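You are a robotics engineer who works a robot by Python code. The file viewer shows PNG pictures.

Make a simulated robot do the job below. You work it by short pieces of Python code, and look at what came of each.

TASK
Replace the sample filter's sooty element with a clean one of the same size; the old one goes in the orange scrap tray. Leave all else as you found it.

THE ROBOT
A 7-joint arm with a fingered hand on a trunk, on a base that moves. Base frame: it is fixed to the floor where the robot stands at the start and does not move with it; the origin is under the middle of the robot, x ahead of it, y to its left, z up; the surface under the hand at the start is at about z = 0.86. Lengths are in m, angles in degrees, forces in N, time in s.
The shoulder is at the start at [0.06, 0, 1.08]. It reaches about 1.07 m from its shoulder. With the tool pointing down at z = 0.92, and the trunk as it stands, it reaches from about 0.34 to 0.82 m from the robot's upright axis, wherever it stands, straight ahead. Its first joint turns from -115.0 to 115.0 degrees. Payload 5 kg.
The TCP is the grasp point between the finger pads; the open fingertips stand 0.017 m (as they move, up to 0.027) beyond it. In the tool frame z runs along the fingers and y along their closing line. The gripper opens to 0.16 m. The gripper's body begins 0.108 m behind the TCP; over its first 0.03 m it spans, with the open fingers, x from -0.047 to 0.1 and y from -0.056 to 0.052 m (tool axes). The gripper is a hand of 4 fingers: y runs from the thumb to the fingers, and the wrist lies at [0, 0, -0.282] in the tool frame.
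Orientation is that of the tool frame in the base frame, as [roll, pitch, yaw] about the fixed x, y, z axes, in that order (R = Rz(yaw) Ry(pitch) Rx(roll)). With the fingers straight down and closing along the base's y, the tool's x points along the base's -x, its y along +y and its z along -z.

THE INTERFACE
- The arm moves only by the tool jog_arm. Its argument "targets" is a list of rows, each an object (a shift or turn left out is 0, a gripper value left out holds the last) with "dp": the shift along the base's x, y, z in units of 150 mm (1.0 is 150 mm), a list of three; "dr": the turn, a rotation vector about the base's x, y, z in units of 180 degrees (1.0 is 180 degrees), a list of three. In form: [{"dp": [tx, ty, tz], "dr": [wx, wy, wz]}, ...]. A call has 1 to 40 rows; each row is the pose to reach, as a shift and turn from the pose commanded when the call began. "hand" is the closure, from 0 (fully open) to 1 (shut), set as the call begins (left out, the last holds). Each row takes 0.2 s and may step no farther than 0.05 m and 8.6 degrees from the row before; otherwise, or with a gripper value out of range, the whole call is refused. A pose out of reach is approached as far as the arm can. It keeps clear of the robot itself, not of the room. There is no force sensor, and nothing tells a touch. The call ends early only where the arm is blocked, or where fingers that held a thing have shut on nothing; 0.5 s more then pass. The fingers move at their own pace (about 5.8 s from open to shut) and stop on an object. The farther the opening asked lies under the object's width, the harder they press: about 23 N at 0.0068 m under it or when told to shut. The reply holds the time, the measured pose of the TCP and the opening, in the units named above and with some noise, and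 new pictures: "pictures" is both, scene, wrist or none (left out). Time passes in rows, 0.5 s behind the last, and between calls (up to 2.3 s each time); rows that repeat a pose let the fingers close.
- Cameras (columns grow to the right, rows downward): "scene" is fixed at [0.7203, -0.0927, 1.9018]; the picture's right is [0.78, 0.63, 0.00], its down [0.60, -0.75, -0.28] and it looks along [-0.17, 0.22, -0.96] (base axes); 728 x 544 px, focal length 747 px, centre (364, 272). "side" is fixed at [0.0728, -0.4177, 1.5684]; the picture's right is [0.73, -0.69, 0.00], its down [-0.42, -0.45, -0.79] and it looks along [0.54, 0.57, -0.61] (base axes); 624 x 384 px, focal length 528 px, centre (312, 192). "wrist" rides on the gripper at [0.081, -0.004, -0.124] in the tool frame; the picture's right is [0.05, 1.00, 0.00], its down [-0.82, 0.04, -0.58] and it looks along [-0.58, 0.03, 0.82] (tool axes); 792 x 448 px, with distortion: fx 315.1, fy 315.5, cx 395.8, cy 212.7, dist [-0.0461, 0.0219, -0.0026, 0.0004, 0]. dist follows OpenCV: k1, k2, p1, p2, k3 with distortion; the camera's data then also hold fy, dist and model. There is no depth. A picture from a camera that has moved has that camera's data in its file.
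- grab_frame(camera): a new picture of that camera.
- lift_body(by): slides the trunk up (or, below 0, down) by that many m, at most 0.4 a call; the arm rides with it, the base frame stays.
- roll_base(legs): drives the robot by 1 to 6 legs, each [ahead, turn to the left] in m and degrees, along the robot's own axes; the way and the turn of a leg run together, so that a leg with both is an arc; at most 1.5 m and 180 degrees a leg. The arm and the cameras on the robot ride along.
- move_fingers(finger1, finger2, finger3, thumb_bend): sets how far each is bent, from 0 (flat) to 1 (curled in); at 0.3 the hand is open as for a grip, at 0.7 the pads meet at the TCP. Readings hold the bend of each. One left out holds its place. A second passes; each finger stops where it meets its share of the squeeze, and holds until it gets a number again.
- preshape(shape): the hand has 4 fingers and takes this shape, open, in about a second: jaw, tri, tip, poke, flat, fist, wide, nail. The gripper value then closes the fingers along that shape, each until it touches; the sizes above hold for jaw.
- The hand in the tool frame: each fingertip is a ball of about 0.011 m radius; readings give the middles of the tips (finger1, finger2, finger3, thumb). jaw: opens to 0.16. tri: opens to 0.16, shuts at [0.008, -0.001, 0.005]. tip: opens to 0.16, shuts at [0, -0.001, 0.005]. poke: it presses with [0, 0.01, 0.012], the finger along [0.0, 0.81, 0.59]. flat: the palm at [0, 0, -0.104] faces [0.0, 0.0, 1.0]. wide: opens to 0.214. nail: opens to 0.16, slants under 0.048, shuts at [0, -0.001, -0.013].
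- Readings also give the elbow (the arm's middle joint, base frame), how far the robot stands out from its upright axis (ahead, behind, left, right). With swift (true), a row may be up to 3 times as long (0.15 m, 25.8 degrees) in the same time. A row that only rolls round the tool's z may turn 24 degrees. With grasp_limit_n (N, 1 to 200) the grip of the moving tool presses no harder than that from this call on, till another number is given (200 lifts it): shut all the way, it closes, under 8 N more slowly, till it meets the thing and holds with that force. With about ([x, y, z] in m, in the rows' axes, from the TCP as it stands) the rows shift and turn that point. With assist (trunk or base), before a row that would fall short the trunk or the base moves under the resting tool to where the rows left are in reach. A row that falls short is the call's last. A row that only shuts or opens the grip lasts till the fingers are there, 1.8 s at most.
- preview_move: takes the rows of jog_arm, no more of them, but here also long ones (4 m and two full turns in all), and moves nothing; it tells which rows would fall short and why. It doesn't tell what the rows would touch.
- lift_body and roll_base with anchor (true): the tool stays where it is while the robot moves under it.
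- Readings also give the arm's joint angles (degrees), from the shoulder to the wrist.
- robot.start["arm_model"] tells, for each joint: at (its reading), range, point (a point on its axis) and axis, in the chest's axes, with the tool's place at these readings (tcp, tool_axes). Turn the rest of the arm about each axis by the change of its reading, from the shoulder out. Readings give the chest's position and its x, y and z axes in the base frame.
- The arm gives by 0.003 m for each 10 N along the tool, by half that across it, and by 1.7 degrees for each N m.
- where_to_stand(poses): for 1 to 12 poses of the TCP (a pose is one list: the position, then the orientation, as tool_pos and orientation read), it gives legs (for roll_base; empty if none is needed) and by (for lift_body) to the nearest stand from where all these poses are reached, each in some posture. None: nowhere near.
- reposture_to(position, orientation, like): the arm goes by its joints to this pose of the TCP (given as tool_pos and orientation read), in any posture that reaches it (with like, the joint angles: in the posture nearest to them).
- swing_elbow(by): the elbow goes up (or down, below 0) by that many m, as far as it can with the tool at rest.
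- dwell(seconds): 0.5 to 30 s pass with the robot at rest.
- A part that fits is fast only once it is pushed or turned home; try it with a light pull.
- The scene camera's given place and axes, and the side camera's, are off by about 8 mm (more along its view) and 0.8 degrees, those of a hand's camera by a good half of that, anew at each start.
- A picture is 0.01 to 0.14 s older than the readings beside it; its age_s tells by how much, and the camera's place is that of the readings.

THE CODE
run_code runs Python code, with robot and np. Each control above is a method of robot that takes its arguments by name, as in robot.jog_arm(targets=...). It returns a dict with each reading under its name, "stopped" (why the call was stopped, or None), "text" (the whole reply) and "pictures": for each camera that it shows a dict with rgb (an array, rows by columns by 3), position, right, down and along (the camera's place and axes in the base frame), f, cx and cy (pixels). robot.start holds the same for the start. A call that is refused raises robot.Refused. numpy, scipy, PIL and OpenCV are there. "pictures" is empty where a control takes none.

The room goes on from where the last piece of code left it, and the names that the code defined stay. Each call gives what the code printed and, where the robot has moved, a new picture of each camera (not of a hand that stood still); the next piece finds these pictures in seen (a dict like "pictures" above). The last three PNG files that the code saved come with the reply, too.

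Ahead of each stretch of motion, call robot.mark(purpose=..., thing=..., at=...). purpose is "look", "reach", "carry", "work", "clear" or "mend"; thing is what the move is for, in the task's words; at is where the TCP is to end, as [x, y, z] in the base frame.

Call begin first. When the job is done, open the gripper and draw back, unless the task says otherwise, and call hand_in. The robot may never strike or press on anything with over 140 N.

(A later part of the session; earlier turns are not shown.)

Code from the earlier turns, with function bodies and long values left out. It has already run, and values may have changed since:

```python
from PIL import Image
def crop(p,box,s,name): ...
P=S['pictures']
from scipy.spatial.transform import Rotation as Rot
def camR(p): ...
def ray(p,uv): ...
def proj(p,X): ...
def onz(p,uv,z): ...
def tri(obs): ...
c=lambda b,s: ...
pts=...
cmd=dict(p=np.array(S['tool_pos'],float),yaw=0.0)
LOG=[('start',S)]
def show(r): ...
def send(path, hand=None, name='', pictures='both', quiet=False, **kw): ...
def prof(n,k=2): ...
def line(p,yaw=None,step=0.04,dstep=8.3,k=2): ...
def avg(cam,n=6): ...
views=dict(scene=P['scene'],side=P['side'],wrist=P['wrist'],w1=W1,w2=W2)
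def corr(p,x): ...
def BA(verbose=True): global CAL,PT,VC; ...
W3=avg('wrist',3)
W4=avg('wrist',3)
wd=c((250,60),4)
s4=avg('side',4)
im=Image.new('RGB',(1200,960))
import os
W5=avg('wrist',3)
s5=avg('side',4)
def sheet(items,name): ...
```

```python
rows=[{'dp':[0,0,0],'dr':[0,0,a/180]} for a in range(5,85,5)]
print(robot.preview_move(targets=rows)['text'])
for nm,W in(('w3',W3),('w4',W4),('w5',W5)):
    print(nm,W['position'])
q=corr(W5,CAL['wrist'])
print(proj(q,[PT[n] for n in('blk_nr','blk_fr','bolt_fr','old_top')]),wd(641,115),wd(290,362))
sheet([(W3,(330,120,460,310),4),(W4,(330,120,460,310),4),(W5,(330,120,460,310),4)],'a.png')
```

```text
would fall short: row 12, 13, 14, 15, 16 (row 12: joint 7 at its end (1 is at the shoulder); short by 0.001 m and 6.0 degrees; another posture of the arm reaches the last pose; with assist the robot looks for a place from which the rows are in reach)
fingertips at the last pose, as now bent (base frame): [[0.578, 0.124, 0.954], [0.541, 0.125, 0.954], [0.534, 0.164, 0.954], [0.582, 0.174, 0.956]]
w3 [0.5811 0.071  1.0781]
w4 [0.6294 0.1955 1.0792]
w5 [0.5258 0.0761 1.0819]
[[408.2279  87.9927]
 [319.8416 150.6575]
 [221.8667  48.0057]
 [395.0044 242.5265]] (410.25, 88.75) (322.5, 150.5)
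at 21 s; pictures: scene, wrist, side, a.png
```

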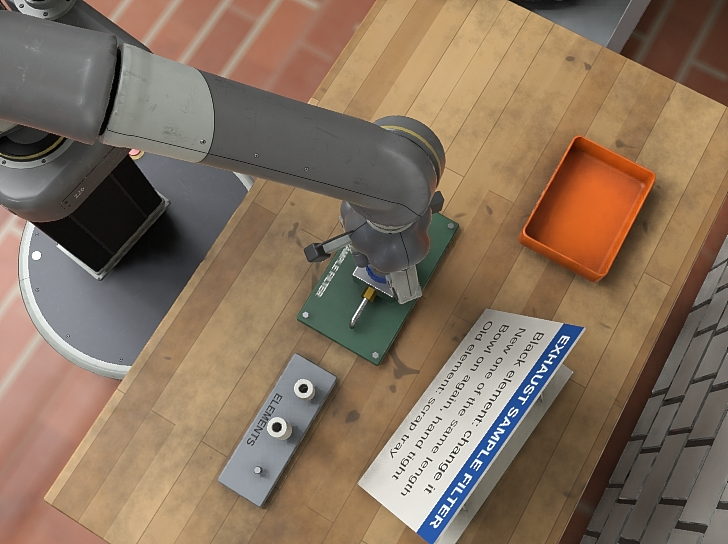

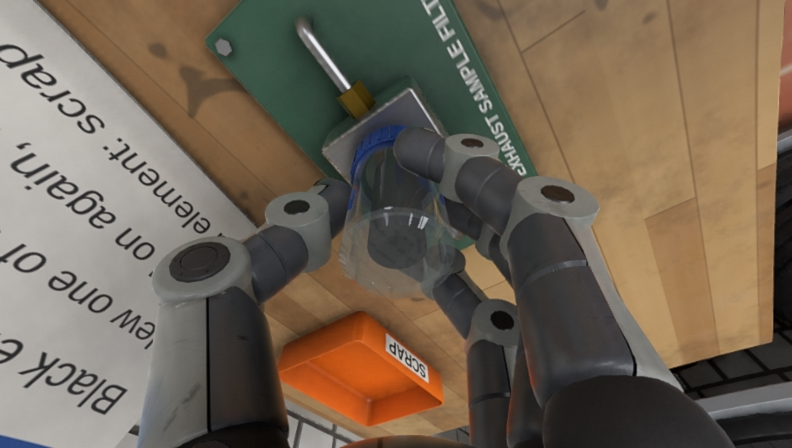

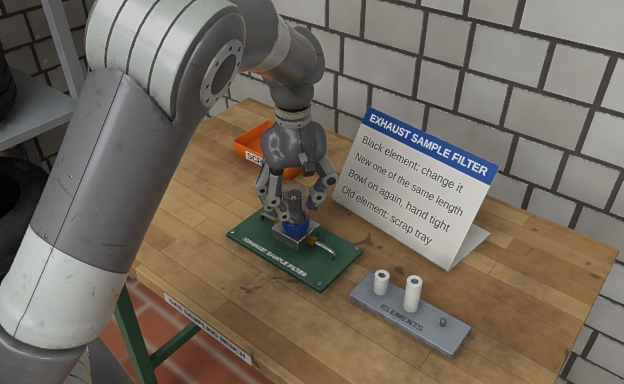

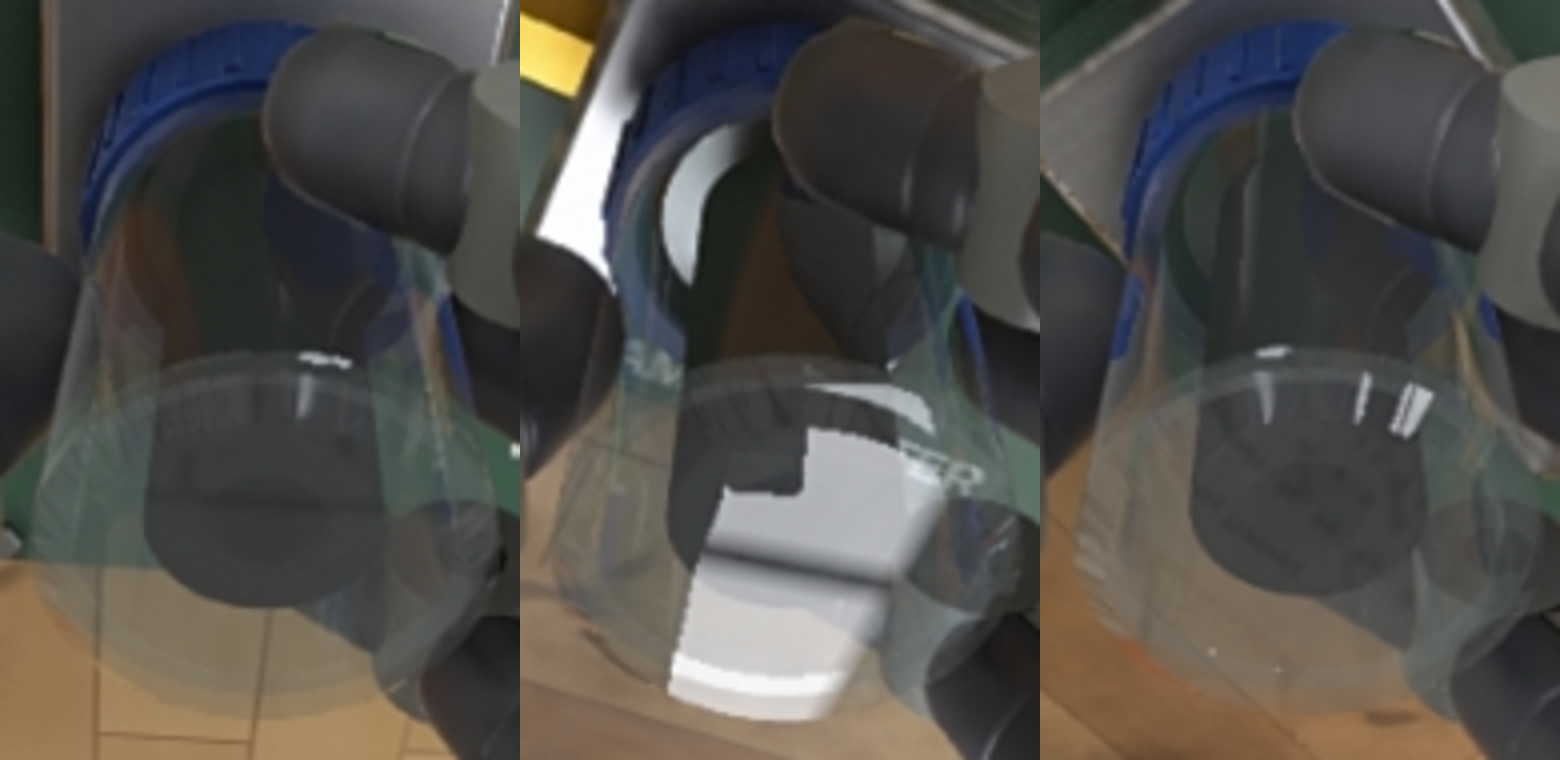

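```python
for n,x in LOG:
    w=x['pictures'].get('wrist')
    R=Rot.from_euler('xyz',x['orientation'],degrees=True).as_matrix()
    print(n,x['tool_pos'],w['position'],R.T@(w['position']-x['tool_pos']))
print(seen['wrist']['position'])
x=robot.preview_move(targets=rows[:1]);print({k:v for k,v in x.items() if k!='pictures'})
```

```text
start [0.4871, -0.2446, 1.1114] [ 0.4063 -0.2483  1.235 ] [ 0.0808 -0.0037 -0.1236]
way1 [0.535, 0.0092, 1.0745] [0.6033 0.0551 1.1976] [ 0.0821 -0.0052 -0.1231]
hover [0.5615, 0.1499, 1.0441] [0.5803 0.0709 1.1678] [ 0.0811 -0.0049 -0.1237]
down [0.561, 0.1501, 0.9536] [0.5793 0.0702 1.0787] [ 0.0819 -0.004  -0.1251]
grip_bowl [0.5606, 0.1496, 0.9556] [0.5811 0.071  1.0781] [ 0.081  -0.0066 -0.1225]
unscrew1 [0.5593, 0.15, 0.9561] [0.6294 0.1955 1.0792] [ 0.083  -0.004  -0.1234]
unscrew2 [0.5618, 0.1503, 0.9555] [0.5258 0.0761 1.0819] [ 0.0827 -0.0048 -0.1261]
[0.5258 0.0761 1.0819]
{'stopped': None, 'text': 'every row is in reach\nfingertips at the last pose, as now bent (base frame): [[0.54, 0.126, 0.954], [0.532, 0.163, 0.954], [0.568, 0.18, 0.954], [0.59, 0.136, 0.956]]', 'every row is in reach': '', 'fingertips at the last pose, as now bent (base frame)': [[0.54, 0.126, 0.954], [0.532, 0.163, 0.954], [0.568, 0.18, 0.954], [0.59, 0.136, 0.956]]}
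at 21 s; pictures: scene, wrist, side
```

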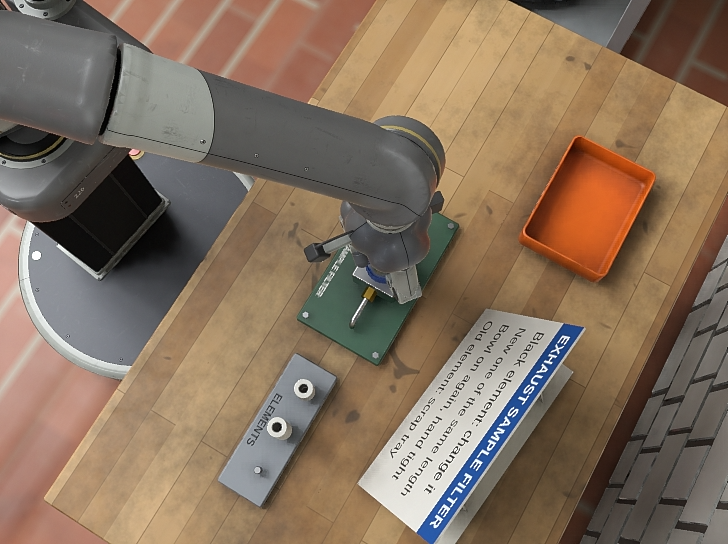

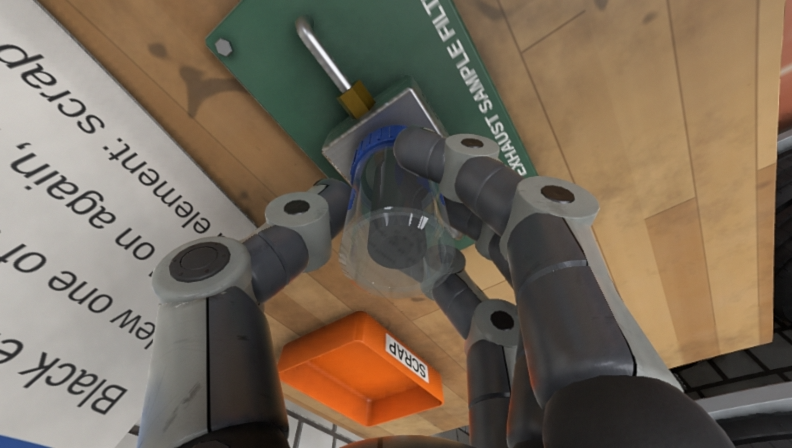

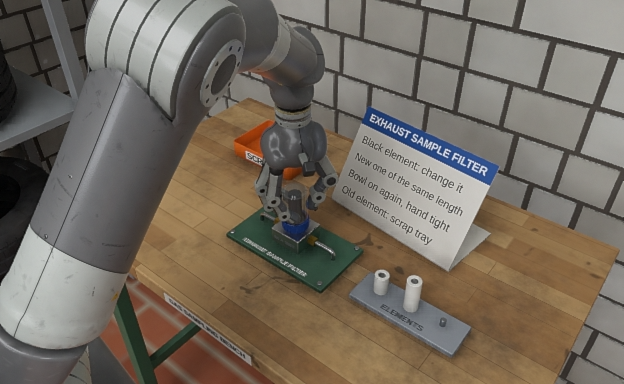

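```python
r=send(line([0.5611,0.1493,0.9625],106,dstep=12),name='unscrew3')
W6=avg('wrist',3);s6=avg('side',4);print(W6['position'])
sheet([(W3,(330,120,460,310),4),(W5,(330,120,460,310),4),(W6,(330,120,460,310),4)],'a.png')
sheet([(P['side'],(270,175,320,255),10),(s5,(270,175,320,255),10),(s6,(270,175,320,255),10)],'b.png')
```

```text
stopped None
time 22.9
tool_pos [0.5627, 0.1501, 0.9565]
orientation [179.8, 0.0, -73.9]
opening 0.0251
bend [0.7, 0.59, 0.71, 0.6]
fingertips [[0.0302, 0.0086, 0.0067], [0.0001, 0.0319, 0.0069], [-0.03, 0.0052, 0.0054], [0.0005, -0.0309, 0.003]]
joint angles [31.1, 36.3, 63.9, 103.0, -57.4, 75.8, -172.1]
chest position [0.0004, 0.0003, 1.0795]
robot x, y, heading [-0.0017, 0.0013, -0.1]
cmd {'p': array([0.5611, 0.1493, 0.9625]), 'yaw': 106.0}
[0.5878 0.0726 1.0807]
at 23 s; pictures: scene, wrist, side, a.png, b.png
```

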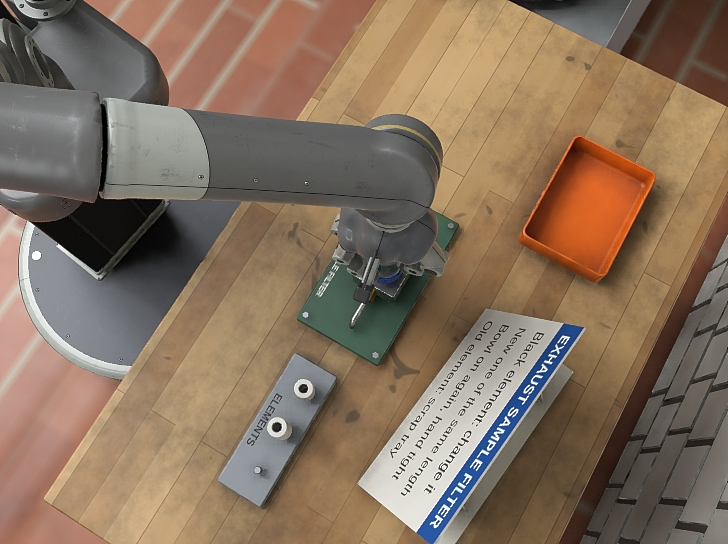

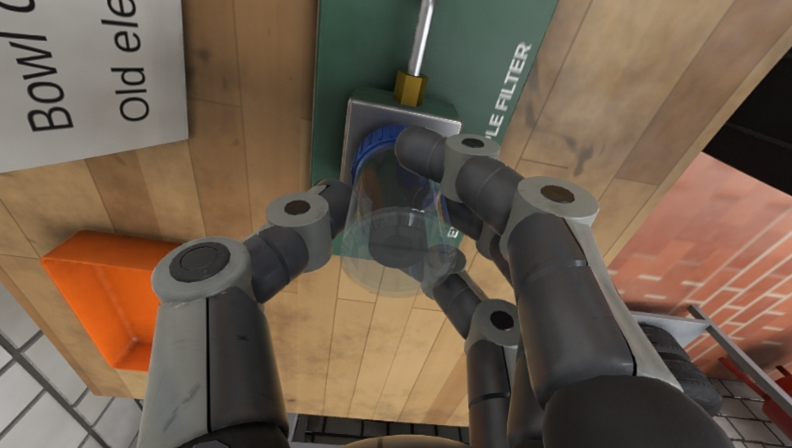

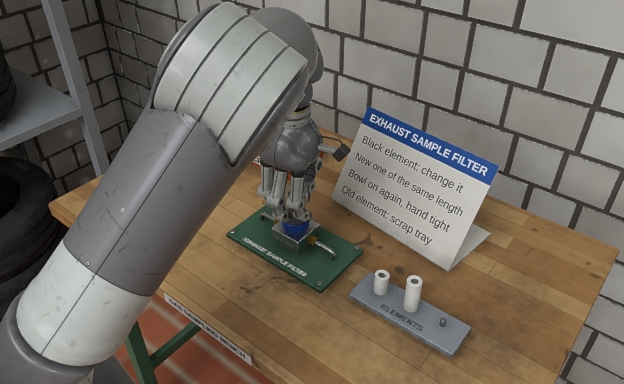

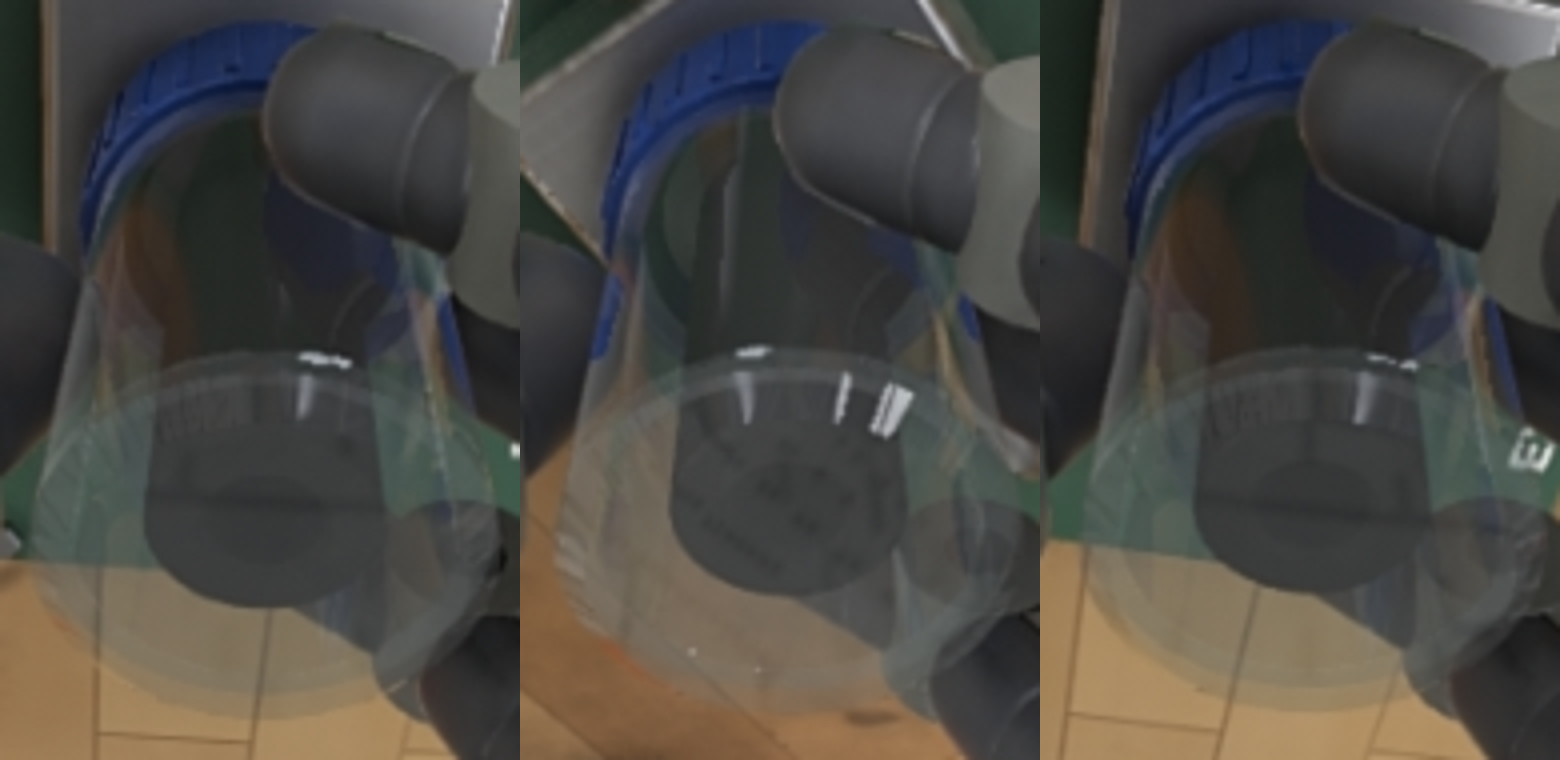

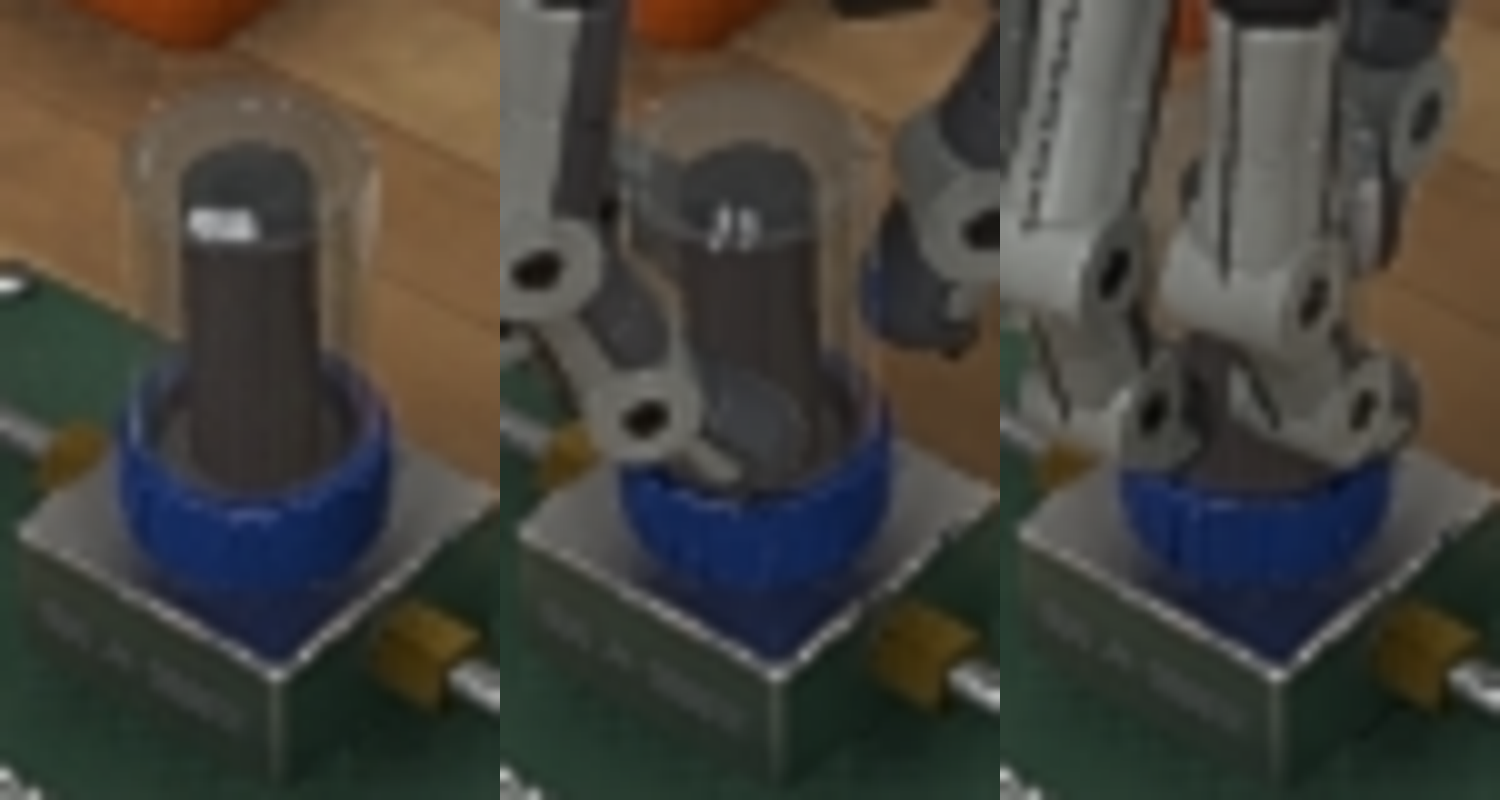

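```python
AX=np.array([0.5612,0.1494])
r=send([(np.array([*AX,0.957]),106)]*3,hand=0.58,name='open',pictures=None)
if r['opening']>0.058:
    r=send(line([*AX,0.9565],-254,dstep=22),name='windback',pictures=None)
    if not r['stopped']:
        r=send([(cmd['p'],cmd['yaw'])]*2,hand=1,name='grip2')
```

```text
stopped None
time 24.6
tool_pos [0.5605, 0.1493, 0.9568]
orientation [-179.9, 0.1, -74.1]
opening 0.0682
bend [0.53, 0.53, 0.53, 0.53]
fingertips [[0.0302, 0.045, 0.006], [-0.0005, 0.044, 0.006], [-0.03, 0.0442, 0.0057], [-0.0003, -0.0475, 0.0041]]
joint angles [31.3, 36.2, 63.9, 103.4, -57.3, 75.3, -171.7]
chest position [-0.0003, -0.0009, 1.0799]
robot x, y, heading [-0.0017, 0.0013, -0.1]
cmd {'p': array([0.5612, 0.1494, 0.957 ]), 'yaw': 106.0}
stopped None
time 29.4
tool_pos [0.5604, 0.1497, 0.9566]
orientation [180.0, 0.2, -74.0]
opening 0.0681
bend [0.53, 0.53, 0.53, 0.53]
fingertips [[0.0298, 0.0436, 0.0058], [-0.0005, 0.044, 0.006], [-0.03, 0.0442, 0.0057], [-0.0003, -0.0475, 0.0041]]
joint angles [-17.4, 21.1, -1.0, 103.3, -17.0, 65.3, 162.3]
chest position [-0.0002, -0.0009, 1.0798]
robot x, y, heading [-0.0017, 0.0013, -0.1]
cmd {'p': array([0.5612, 0.1494, 0.9565]), 'yaw': -254.0}
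stopped None
time 32.7
tool_pos [0.5632, 0.1502, 0.9557]
orientation [179.9, 0.3, -73.9]
opening 0.0274
bend [0.7, 0.59, 0.72, 0.6]
fingertips [[0.0299, 0.0121, 0.006], [0.0, 0.0325, 0.0065], [-0.0299, 0.0055, 0.0039], [-0.0003, -0.0312, 0.0033]]
joint angles [-17.4, 21.2, -1.0, 103.1, -17.1, 65.4, 162.2]
chest position [-0.0001, -0.0009, 1.0798]
robot x, y, heading [-0.0017, 0.0013, -0.1]
cmd {'p': array([0.5612, 0.1494, 0.9565]), 'yaw': -254.0}
at 33 s; pictures: scene, wrist, side
```

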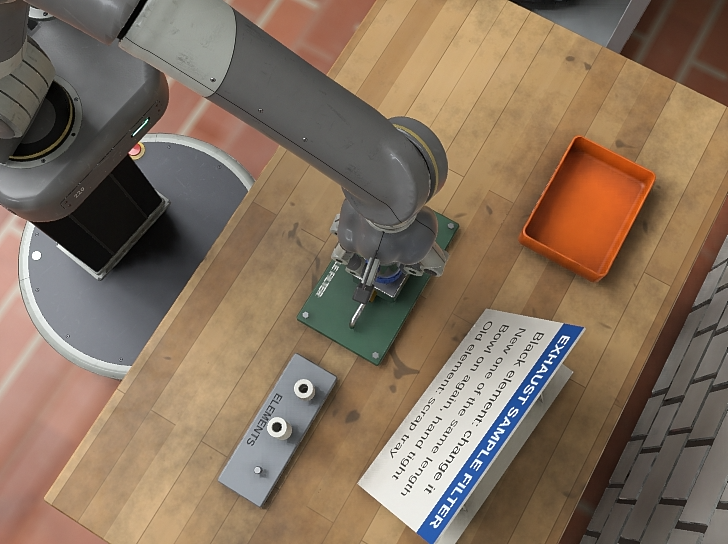

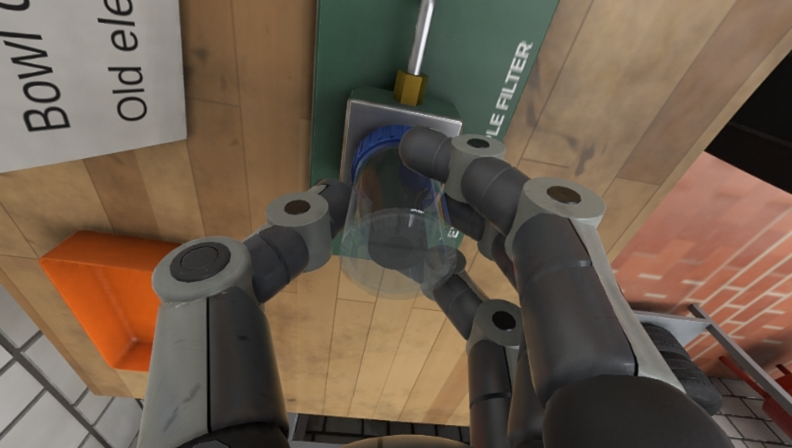

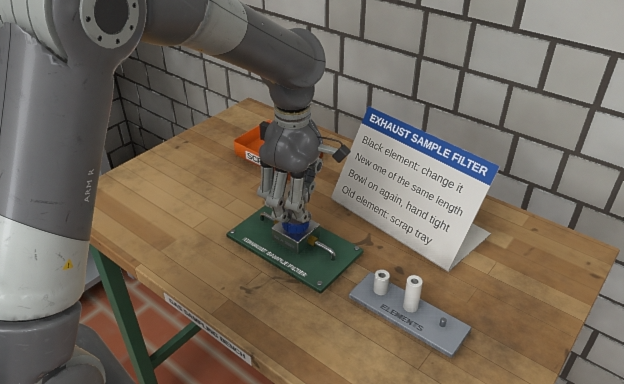

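```python
def zest(r): return 0.5*(r['tool_pos'][2]+r['pictures']['wrist']['position'][2]-0.124)
W7=r['pictures']['wrist']
for y in (-150,-45,60):
    z=0.9565+0.0045+0.002*(y+254)/360
    r=send(line([*AX,z],y,dstep=15),name='unscrew_b',quiet=True,pictures='wrist')
    print(y,z,zest(r),r['tool_pos'],r['orientation'],r['joint angles'])
    if r['stopped'] or z-zest(r)<0.002:break
W8=avg('wrist',3);s8=avg('side',4)
sheet([(W7,(330,120,460,310),4),(W8,(330,120,460,310),4)],'a.png')
sheet([(P['side'],(270,175,320,255),10),(s8,(270,175,320,255),10)],'b.png')
```

```text
-150 0.9615777777777778 0.9570999999999998 [0.5595, 0.1494, 0.9574] [179.6, 0.4, 30.3] [-1.1, 22.1, 19.2, 103.1, -27.0, 66.4, 65.7]
-45 0.962161111111111 0.9573499999999999 [0.5611, 0.1482, 0.9571] [-179.7, 0.0, 135.1] [13.7, 25.0, 37.6, 103.3, -36.4, 67.9, -32.8]
60 0.9627444444444444 0.95825 [0.5625, 0.1491, 0.9587] [179.7, 0.2, -119.6] [26.7, 31.6, 56.0, 103.0, -49.4, 72.2, -130.5]
at 40 s; pictures: scene, wrist, side, a.png, b.png
```

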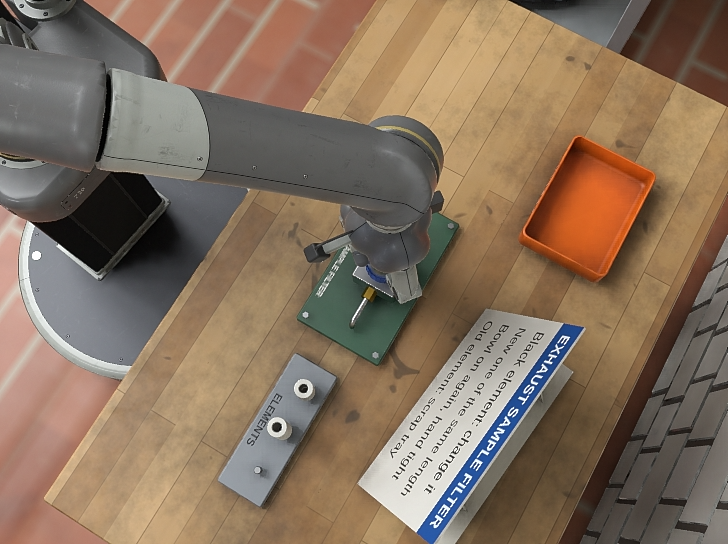

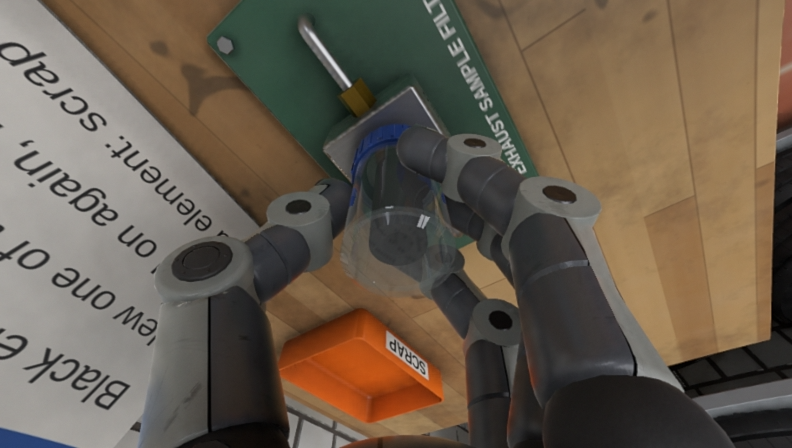

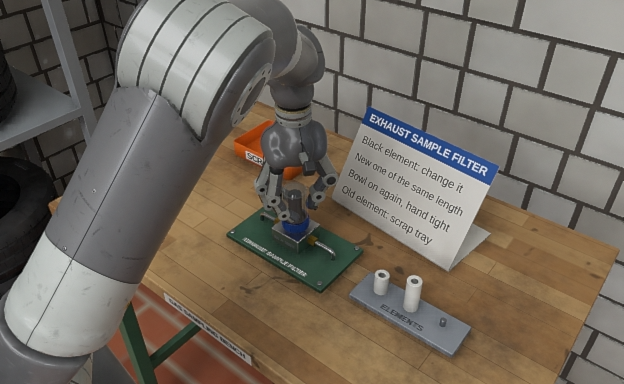

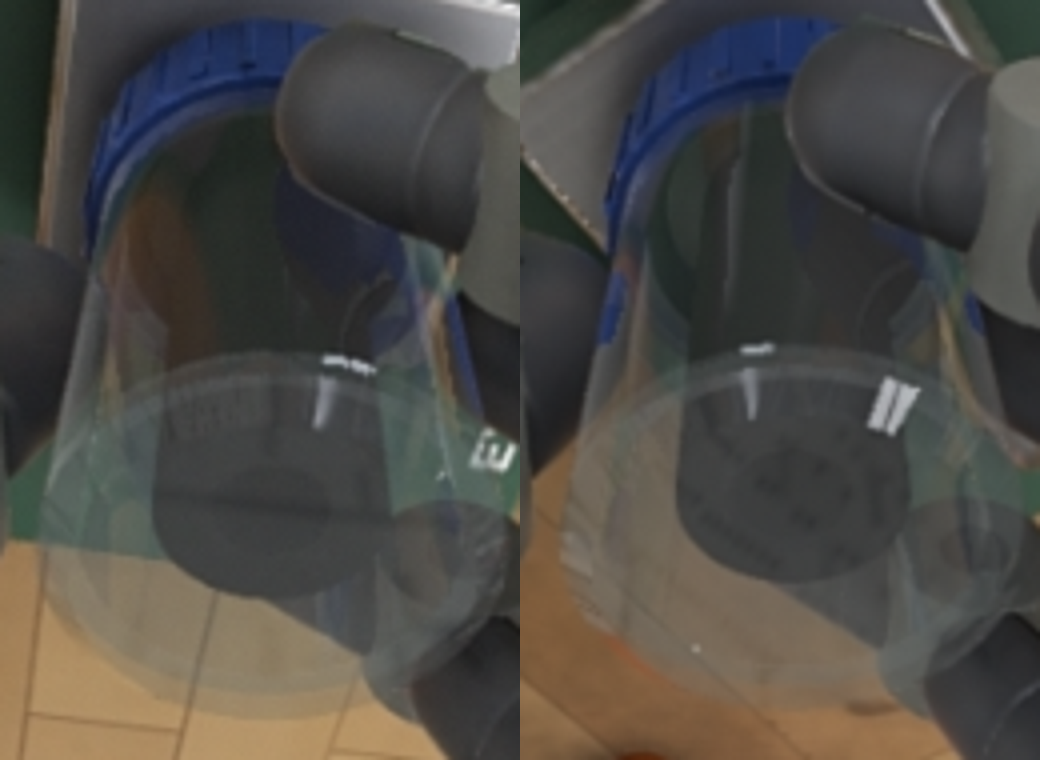

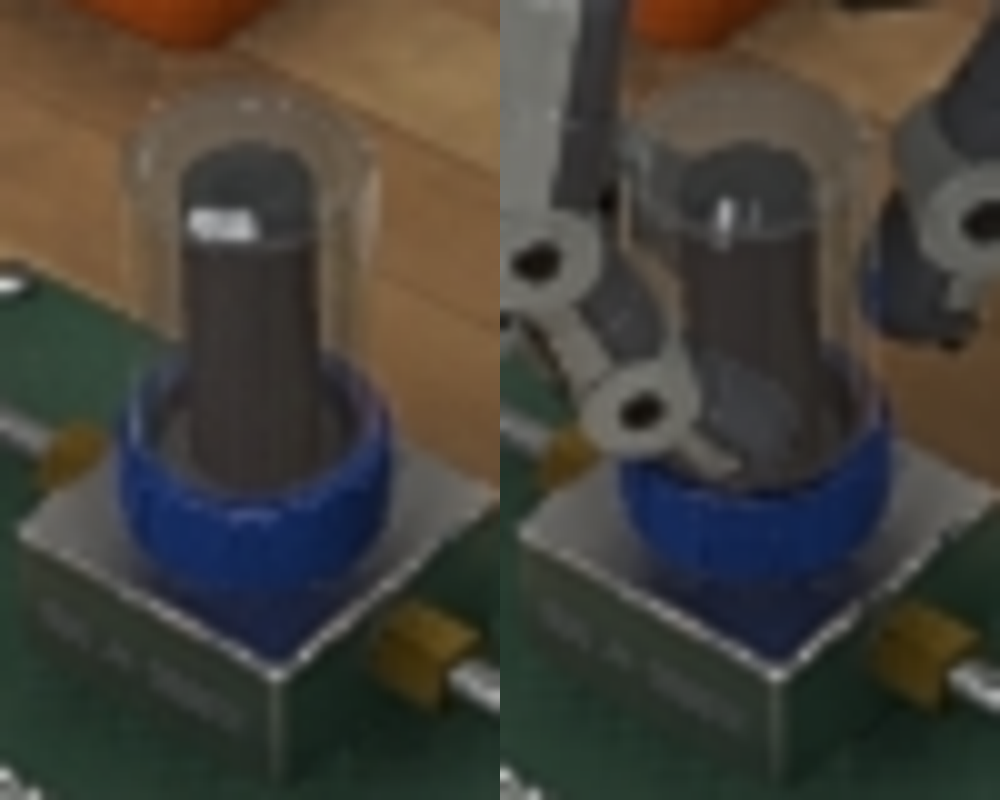

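```python
z=0.9632
r=send(line([*AX,z],110,dstep=14),name='unscrew_b',quiet=True,pictures='wrist')
print(z,zest(r),r['tool_pos'],r['orientation'],r['joint angles'])
W9=avg('wrist',3)
sheet([(W7,(330,120,460,310),4),(W8,(330,120,460,310),4),(W9,(330,120,460,310),4)],'a.png')
```

```text
0.9632 0.95835 [0.5625, 0.1501, 0.9576] [179.9, -0.1, -69.9] [35.4, 43.1, 73.1, 102.8, -67.8, 82.1, -172.5]
at 41 s; pictures: scene, wrist, side, a.png
```

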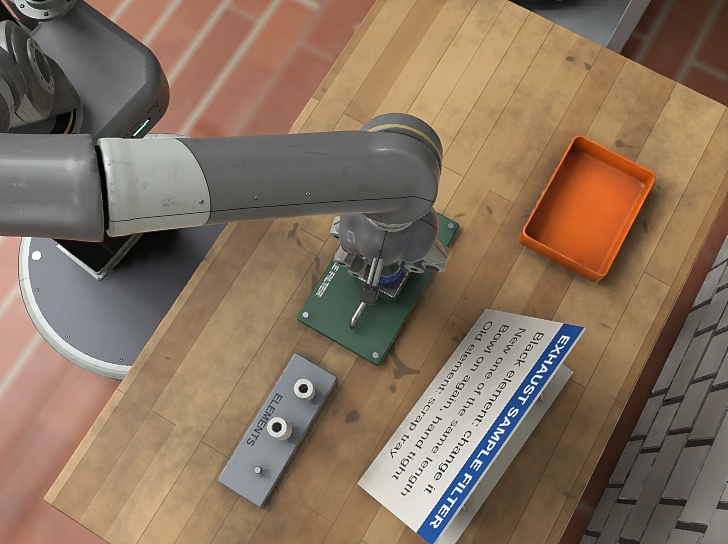

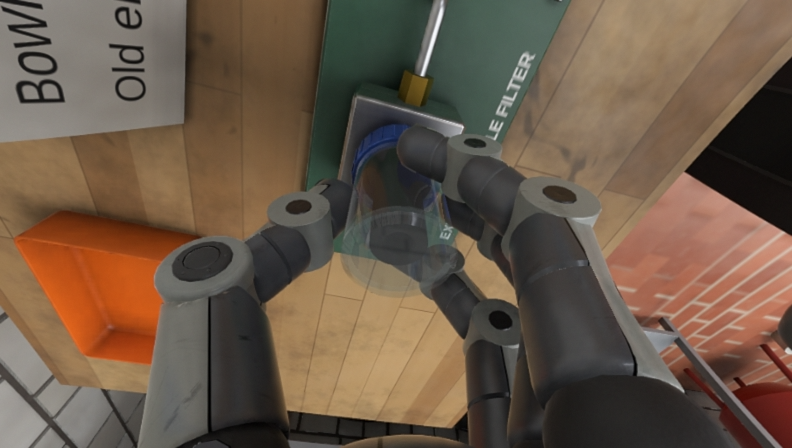

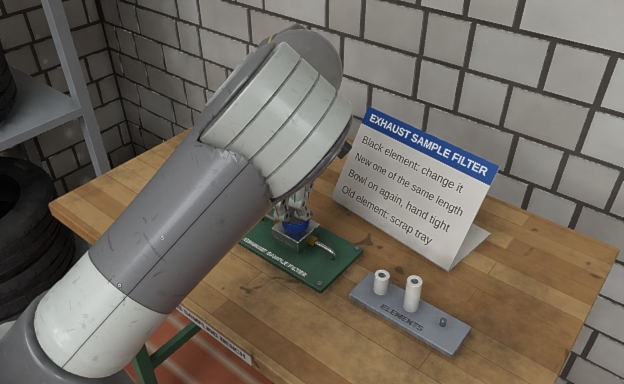

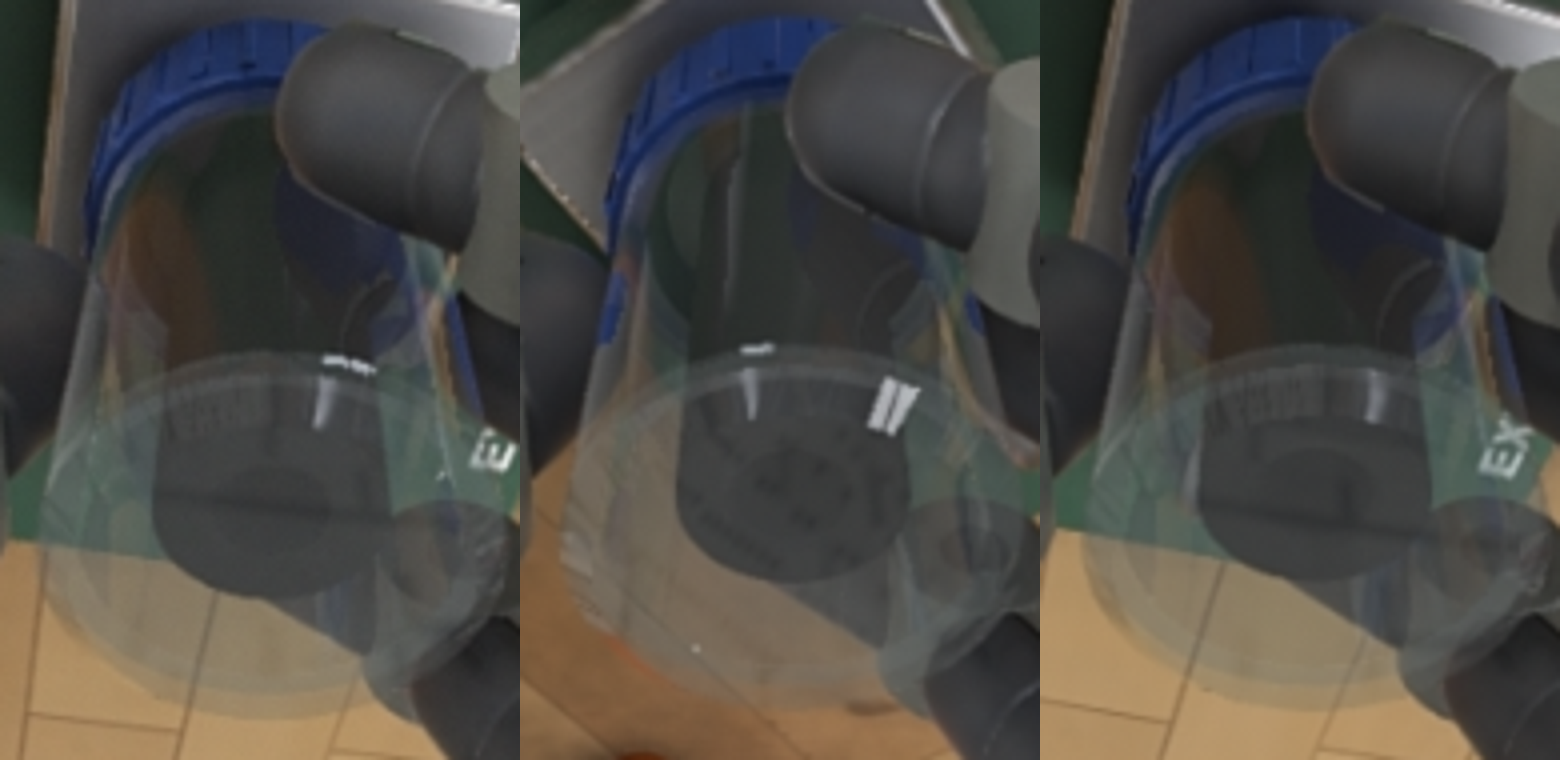

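```python
from scipy.ndimage import gaussian_filter1d
def edge(W,u0,u1,v0,v1):
    g=W['rgb'][:,u0:u1].astype(float).mean((1,2));d=gaussian_filter1d(g,0.8,order=1)
    i=v0+np.argmax(d[v0:v1]);return i+0.5*(d[i-1]-d[i+1])/(d[i-1]-2*d[i]+d[i+1])
for n,W in(('0',W3),('320',W5),('366',W6),('366',W7),('680',W8),('730',W9)):
    a=edge(W,398,404,202,210);b=edge(W,390,396,260,275);print(n,a,b,b-a)
q=corr(W3,CAL['wrist']);print(proj(q,[[*AX,0.983],[*AX,0.982]]+np.array([-0.002,0.012,0])))
```

```text
0 207.2648432803285 271.52468270808794 64.25983942775943
320 206.76746453172498 268.2769446046869 61.50948007296191
366 206.54853875648726 267.56754883127735 61.01901007479009
366 207.78452005188794 269.0749927441933 61.29047269230537
680 205.93070056464902 264.9908881936597 59.0601876290107
730 205.59954635065586 264.9030037724434 59.303457421787556
[[394.0225 267.821 ]
 [394.0401 266.1921]]
at 41 s; pictures: none, as the robot has not moved
```

```python
s9=avg('side',6)
def blue(p):
    a=p['rgb'].astype(float);return (a[...,2]-a[...,0])/(a.sum(2)/3+10)
for n,s in(('0',P['side']),('110',s4),('320',s5),('366',s6),('680',s8),('730',s9)):
    b=blue(s);m=np.clip((b-0.3)/0.6,0,1)
    print(n,m[224:236,283:288].sum(0).mean(),m[224:236,305:308].sum(0).mean(), b[229:238,293:299].mean(1).round(2))
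def edgeb(W,u0,u1,v0,v1):
    g=blue(W)[:,u0:u1].mean(1);d=gaussian_filter1d(g,0.8,order=1)
    i=v0+np.argmax(d[v0:v1]);return i+0.5*(d[i-1]-d[i+1])/(d[i-1]-2*d[i]+d[i+1])
M=np.array([[2.46,1.63,0],[1.71,0,1.64],[1.8,0.57,0]]);m0=None
for n,W in(('0',W3),('320',W5),('366',W6),('366',W7),('680',W8),('730',W9)):
    m=np.array([edge(W,396,403,202,210),edge(W,392,399,260,275),edgeb(W,392,400,120,130)])
    m0=m if m0 is None else m0
    x=np.linalg.solve(M,m-m0);print(n,m,x,x[1]-x[2])
sheet([(s,(275,210,315,245),9) for s in(P['side'],s6,s8,s9)],'a.png')
```

```text
0 6.989979978044081 5.294518014863597 [1.17 1.15 1.15 1.11 0.96 0.77 0.65 0.63 0.63]
110 7.214662711824512 5.836523194905841 [1.16 1.15 1.12 1.09 0.97 0.9  0.76 0.72 0.72]
320 6.253301278438231 5.211545367672124 [1.12 1.1  1.12 1.04 0.88 0.72 0.62 0.62 0.63]
366 5.884167228488418 4.943428728670683 [1.16 1.13 1.09 0.93 0.76 0.6  0.55 0.57 0.59]
680 5.807164728078083 4.3206472979310675 [1.14 1.12 1.05 0.87 0.62 0.49 0.5  0.54 0.56]
730 5.221443099464893 4.1562698855305955 [1.11 1.09 1.04 0.86 0.64 0.5  0.5  0.55 0.58]
0 [207.3081 271.6201 124.9703] [ 0. -0. -0.] 0.0
320 [206.6765 268.6401 124.8371] [ 0.0933 -0.5283 -1.9143] 1.3860156241271588
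366 [206.2375 267.8965 124.5479] [-0.051  -0.5799 -2.2173] 1.637404256976386
366 [207.5291 269.4479 124.2789] [-0.8179  1.3699 -0.4717] 1.841583171502245
680 [205.8733 265.3849 123.6017] [-0.9224  0.5118 -2.8402] 3.3519429208996154
730 [205.4109 265.5125 123.0114] [-1.3784  0.9163 -2.2869] 3.2032184402526998
at 41 s; pictures: a.png
```

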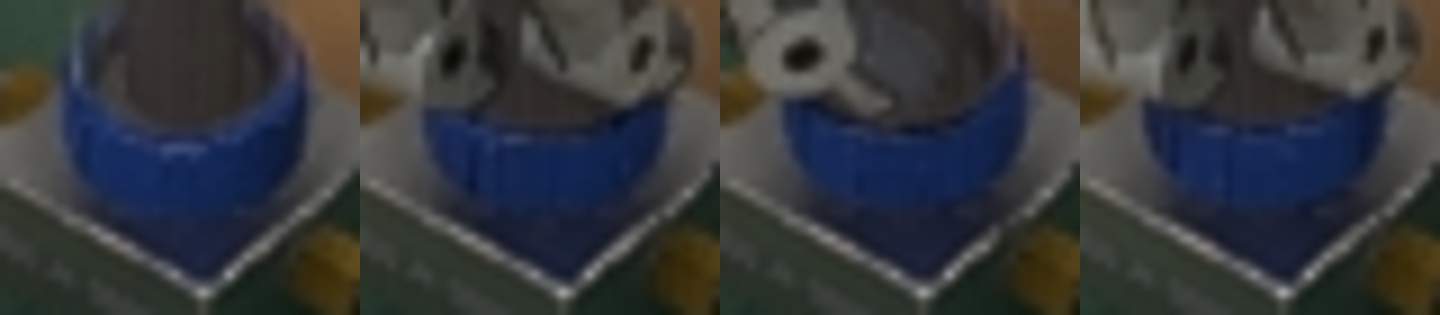

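```python
def regrip(z,yaw,xy=None):
    xy=AX if xy is None else xy
    r=send([(np.array([*xy,z]),cmd['yaw'])]*3,hand=0.58,name='open',pictures=None,quiet=True)
    assert r['opening']>0.058 and not r['stopped'],r['text']
    r=send(line([*xy,z],yaw,dstep=22),name='windback',pictures=None,quiet=True)
    assert not r['stopped']
    return send([(cmd['p'],cmd['yaw'])]*2,hand=1,name='grip',pictures='wrist')
AX=np.array([0.5611,0.1492])
r=regrip(0.958,-254);W10=r['pictures']['wrist']
for y in (-150,-45,60):
    z=0.958+0.0045+0.0016*(y+254)/360
    r=send(line([*AX,z],y,dstep=15),name='unscrew_c',quiet=True,pictures='wrist')
    print(y,z,zest(r),r['tool_pos'],r['orientation'],r['joint angles'])
    if r['stopped'] or z-zest(r)<0.002:break
W11=avg('wrist',3);s11=avg('side',4)
sheet([(W10,(330,120,460,310),4),(W11,(330,120,460,310),4)],'a.png')
sheet([(P['side'],(270,175,320,255),10),(s11,(270,175,320,255),10)],'b.png')
```

```text
stopped None
time 50.5
tool_pos [0.5619, 0.1501, 0.9577]
orientation [180.0, -0.2, -74.0]
opening 0.0272
bend [0.7, 0.59, 0.71, 0.6]
fingertips [[0.0303, 0.0088, 0.0073], [0.0003, 0.0332, 0.0063], [-0.0299, 0.0074, 0.005], [0.0003, -0.0324, 0.0029]]
joint angles [-5.5, 21.5, 13.6, 103.1, -24.2, 65.7, 167.9]
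chest position [0.0011, -0.0003, 1.0797]
robot x, y, heading [-0.0017, 0.0013, -0.1]
cmd {'p': array([0.5611, 0.1492, 0.958 ]), 'yaw': -254.0}
-150 0.9629622222222222 0.95875 [0.5602, 0.1502, 0.9588] [180.0, 0.4, 30.2] [8.3, 23.4, 30.8, 103.0, -32.6, 67.7, 69.4]
-45 0.9634288888888888 0.9593499999999999 [0.5602, 0.1488, 0.9594] [-179.9, 0.2, 135.0] [22.8, 28.9, 50.3, 103.2, -45.0, 70.7, -27.5]
60 0.9638955555555555 0.9603999999999999 [0.5625, 0.1489, 0.9599] [180.0, -0.1, -120.0] [33.1, 38.4, 67.5, 102.9, -61.0, 78.1, -124.9]
at 57 s; pictures: scene, wrist, side, a.png, b.png
```

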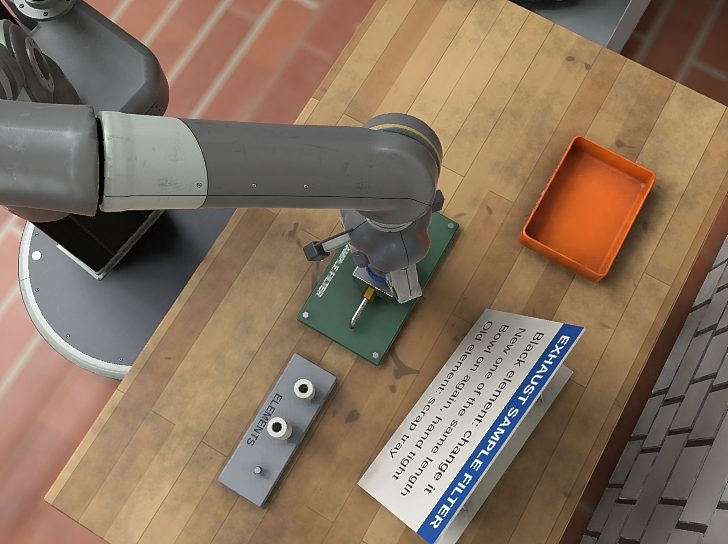

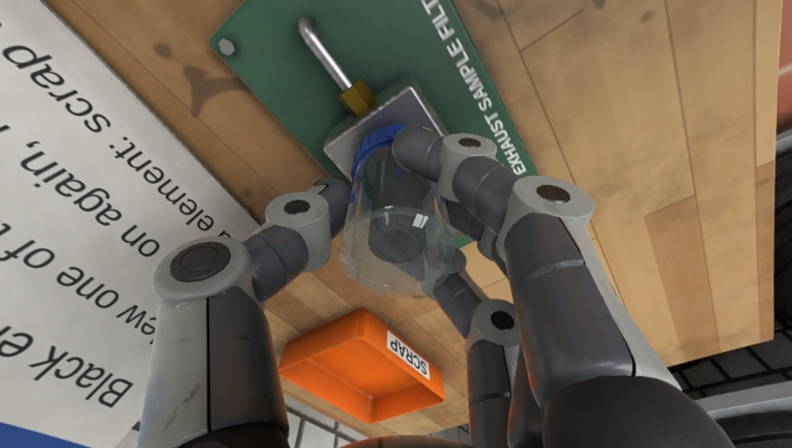

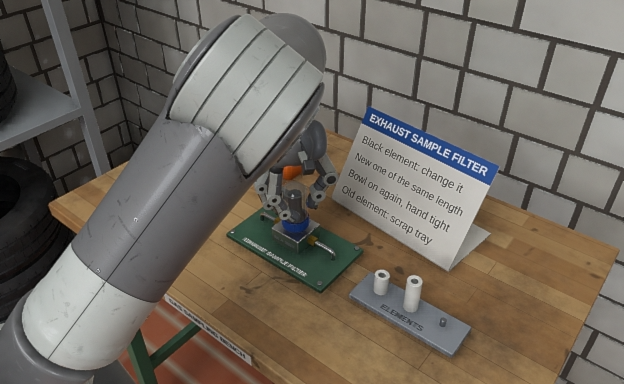

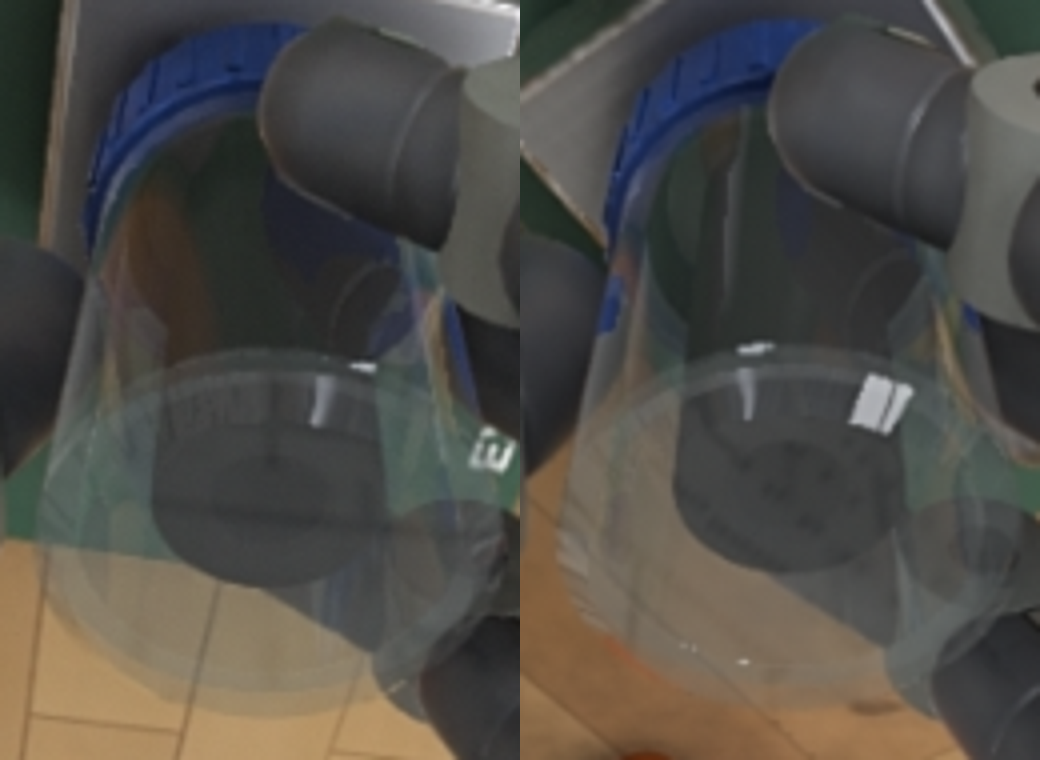

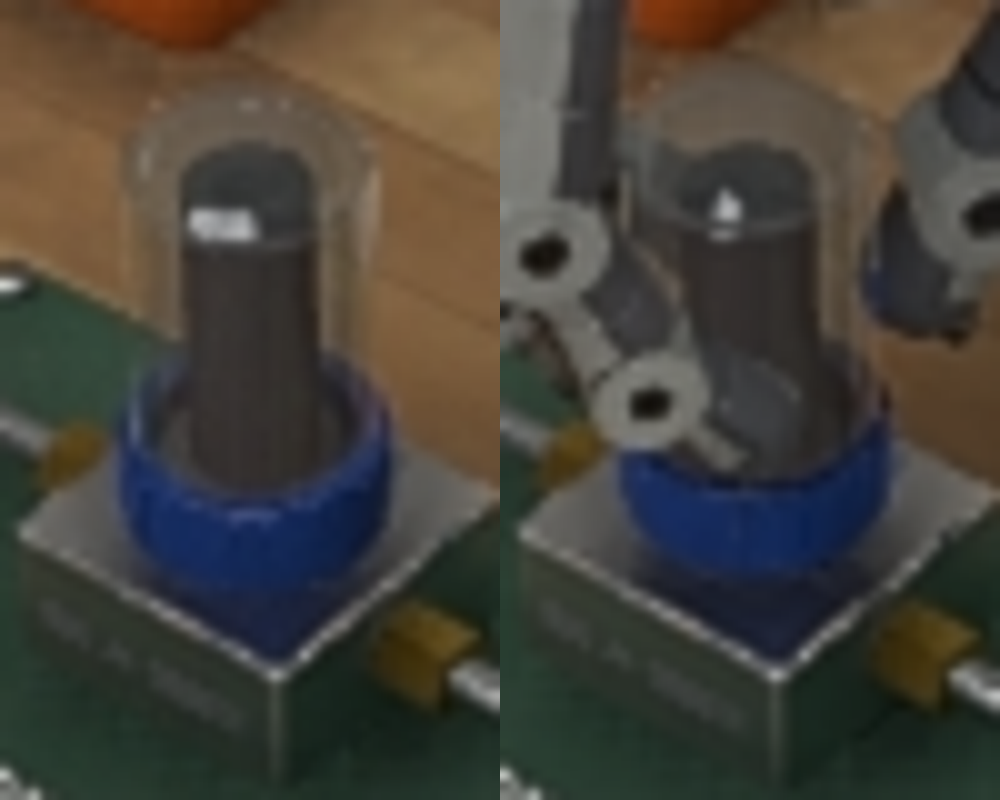

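```python
z=0.965
r=send(line([*AX,z],114,dstep=14),name='unscrew_c',quiet=True,pictures='wrist')
print(z,zest(r),r['tool_pos'],r['orientation'],r['joint angles'],r['elbow'])
W12=avg('wrist',3)
def rise(W):
    m=np.array([edge(W,396,403,202,210),edge(W,392,399,245,275),edgeb(W,392,400,120,130)]);x=np.linalg.solve(M,m-m0);return m,x,x[1]-x[2]
for W in(W10,W11,W12):print(rise(W))
sheet([(W10,(330,120,460,310),4),(W11,(330,120,460,310),4),(W12,(330,120,460,310),4)],'a.png')
```

```text
0.965 0.9596499999999999 [0.5615, 0.1489, 0.9604] [-180.0, -0.1, -66.1] [38.9, 57.3, 87.1, 103.0, -88.0, 96.7, -172.6] [0.3385, -0.1733, 1.2879]
(array([206.7253, 266.7066, 125.3701]), array([ 0.6424, -1.3271, -3.6658]), np.float64(2.3387116117316102))
(array([205.84  , 263.1068, 124.3064]), array([-0.1601, -0.6591, -5.0241]), np.float64(4.365003275564567))
(array([205.3239, 266.1865, 124.7724]), array([ 0.5278, -2.0139, -3.8635]), np.float64(1.8495433345137906))
at 59 s; pictures: scene, wrist, side, a.png
```

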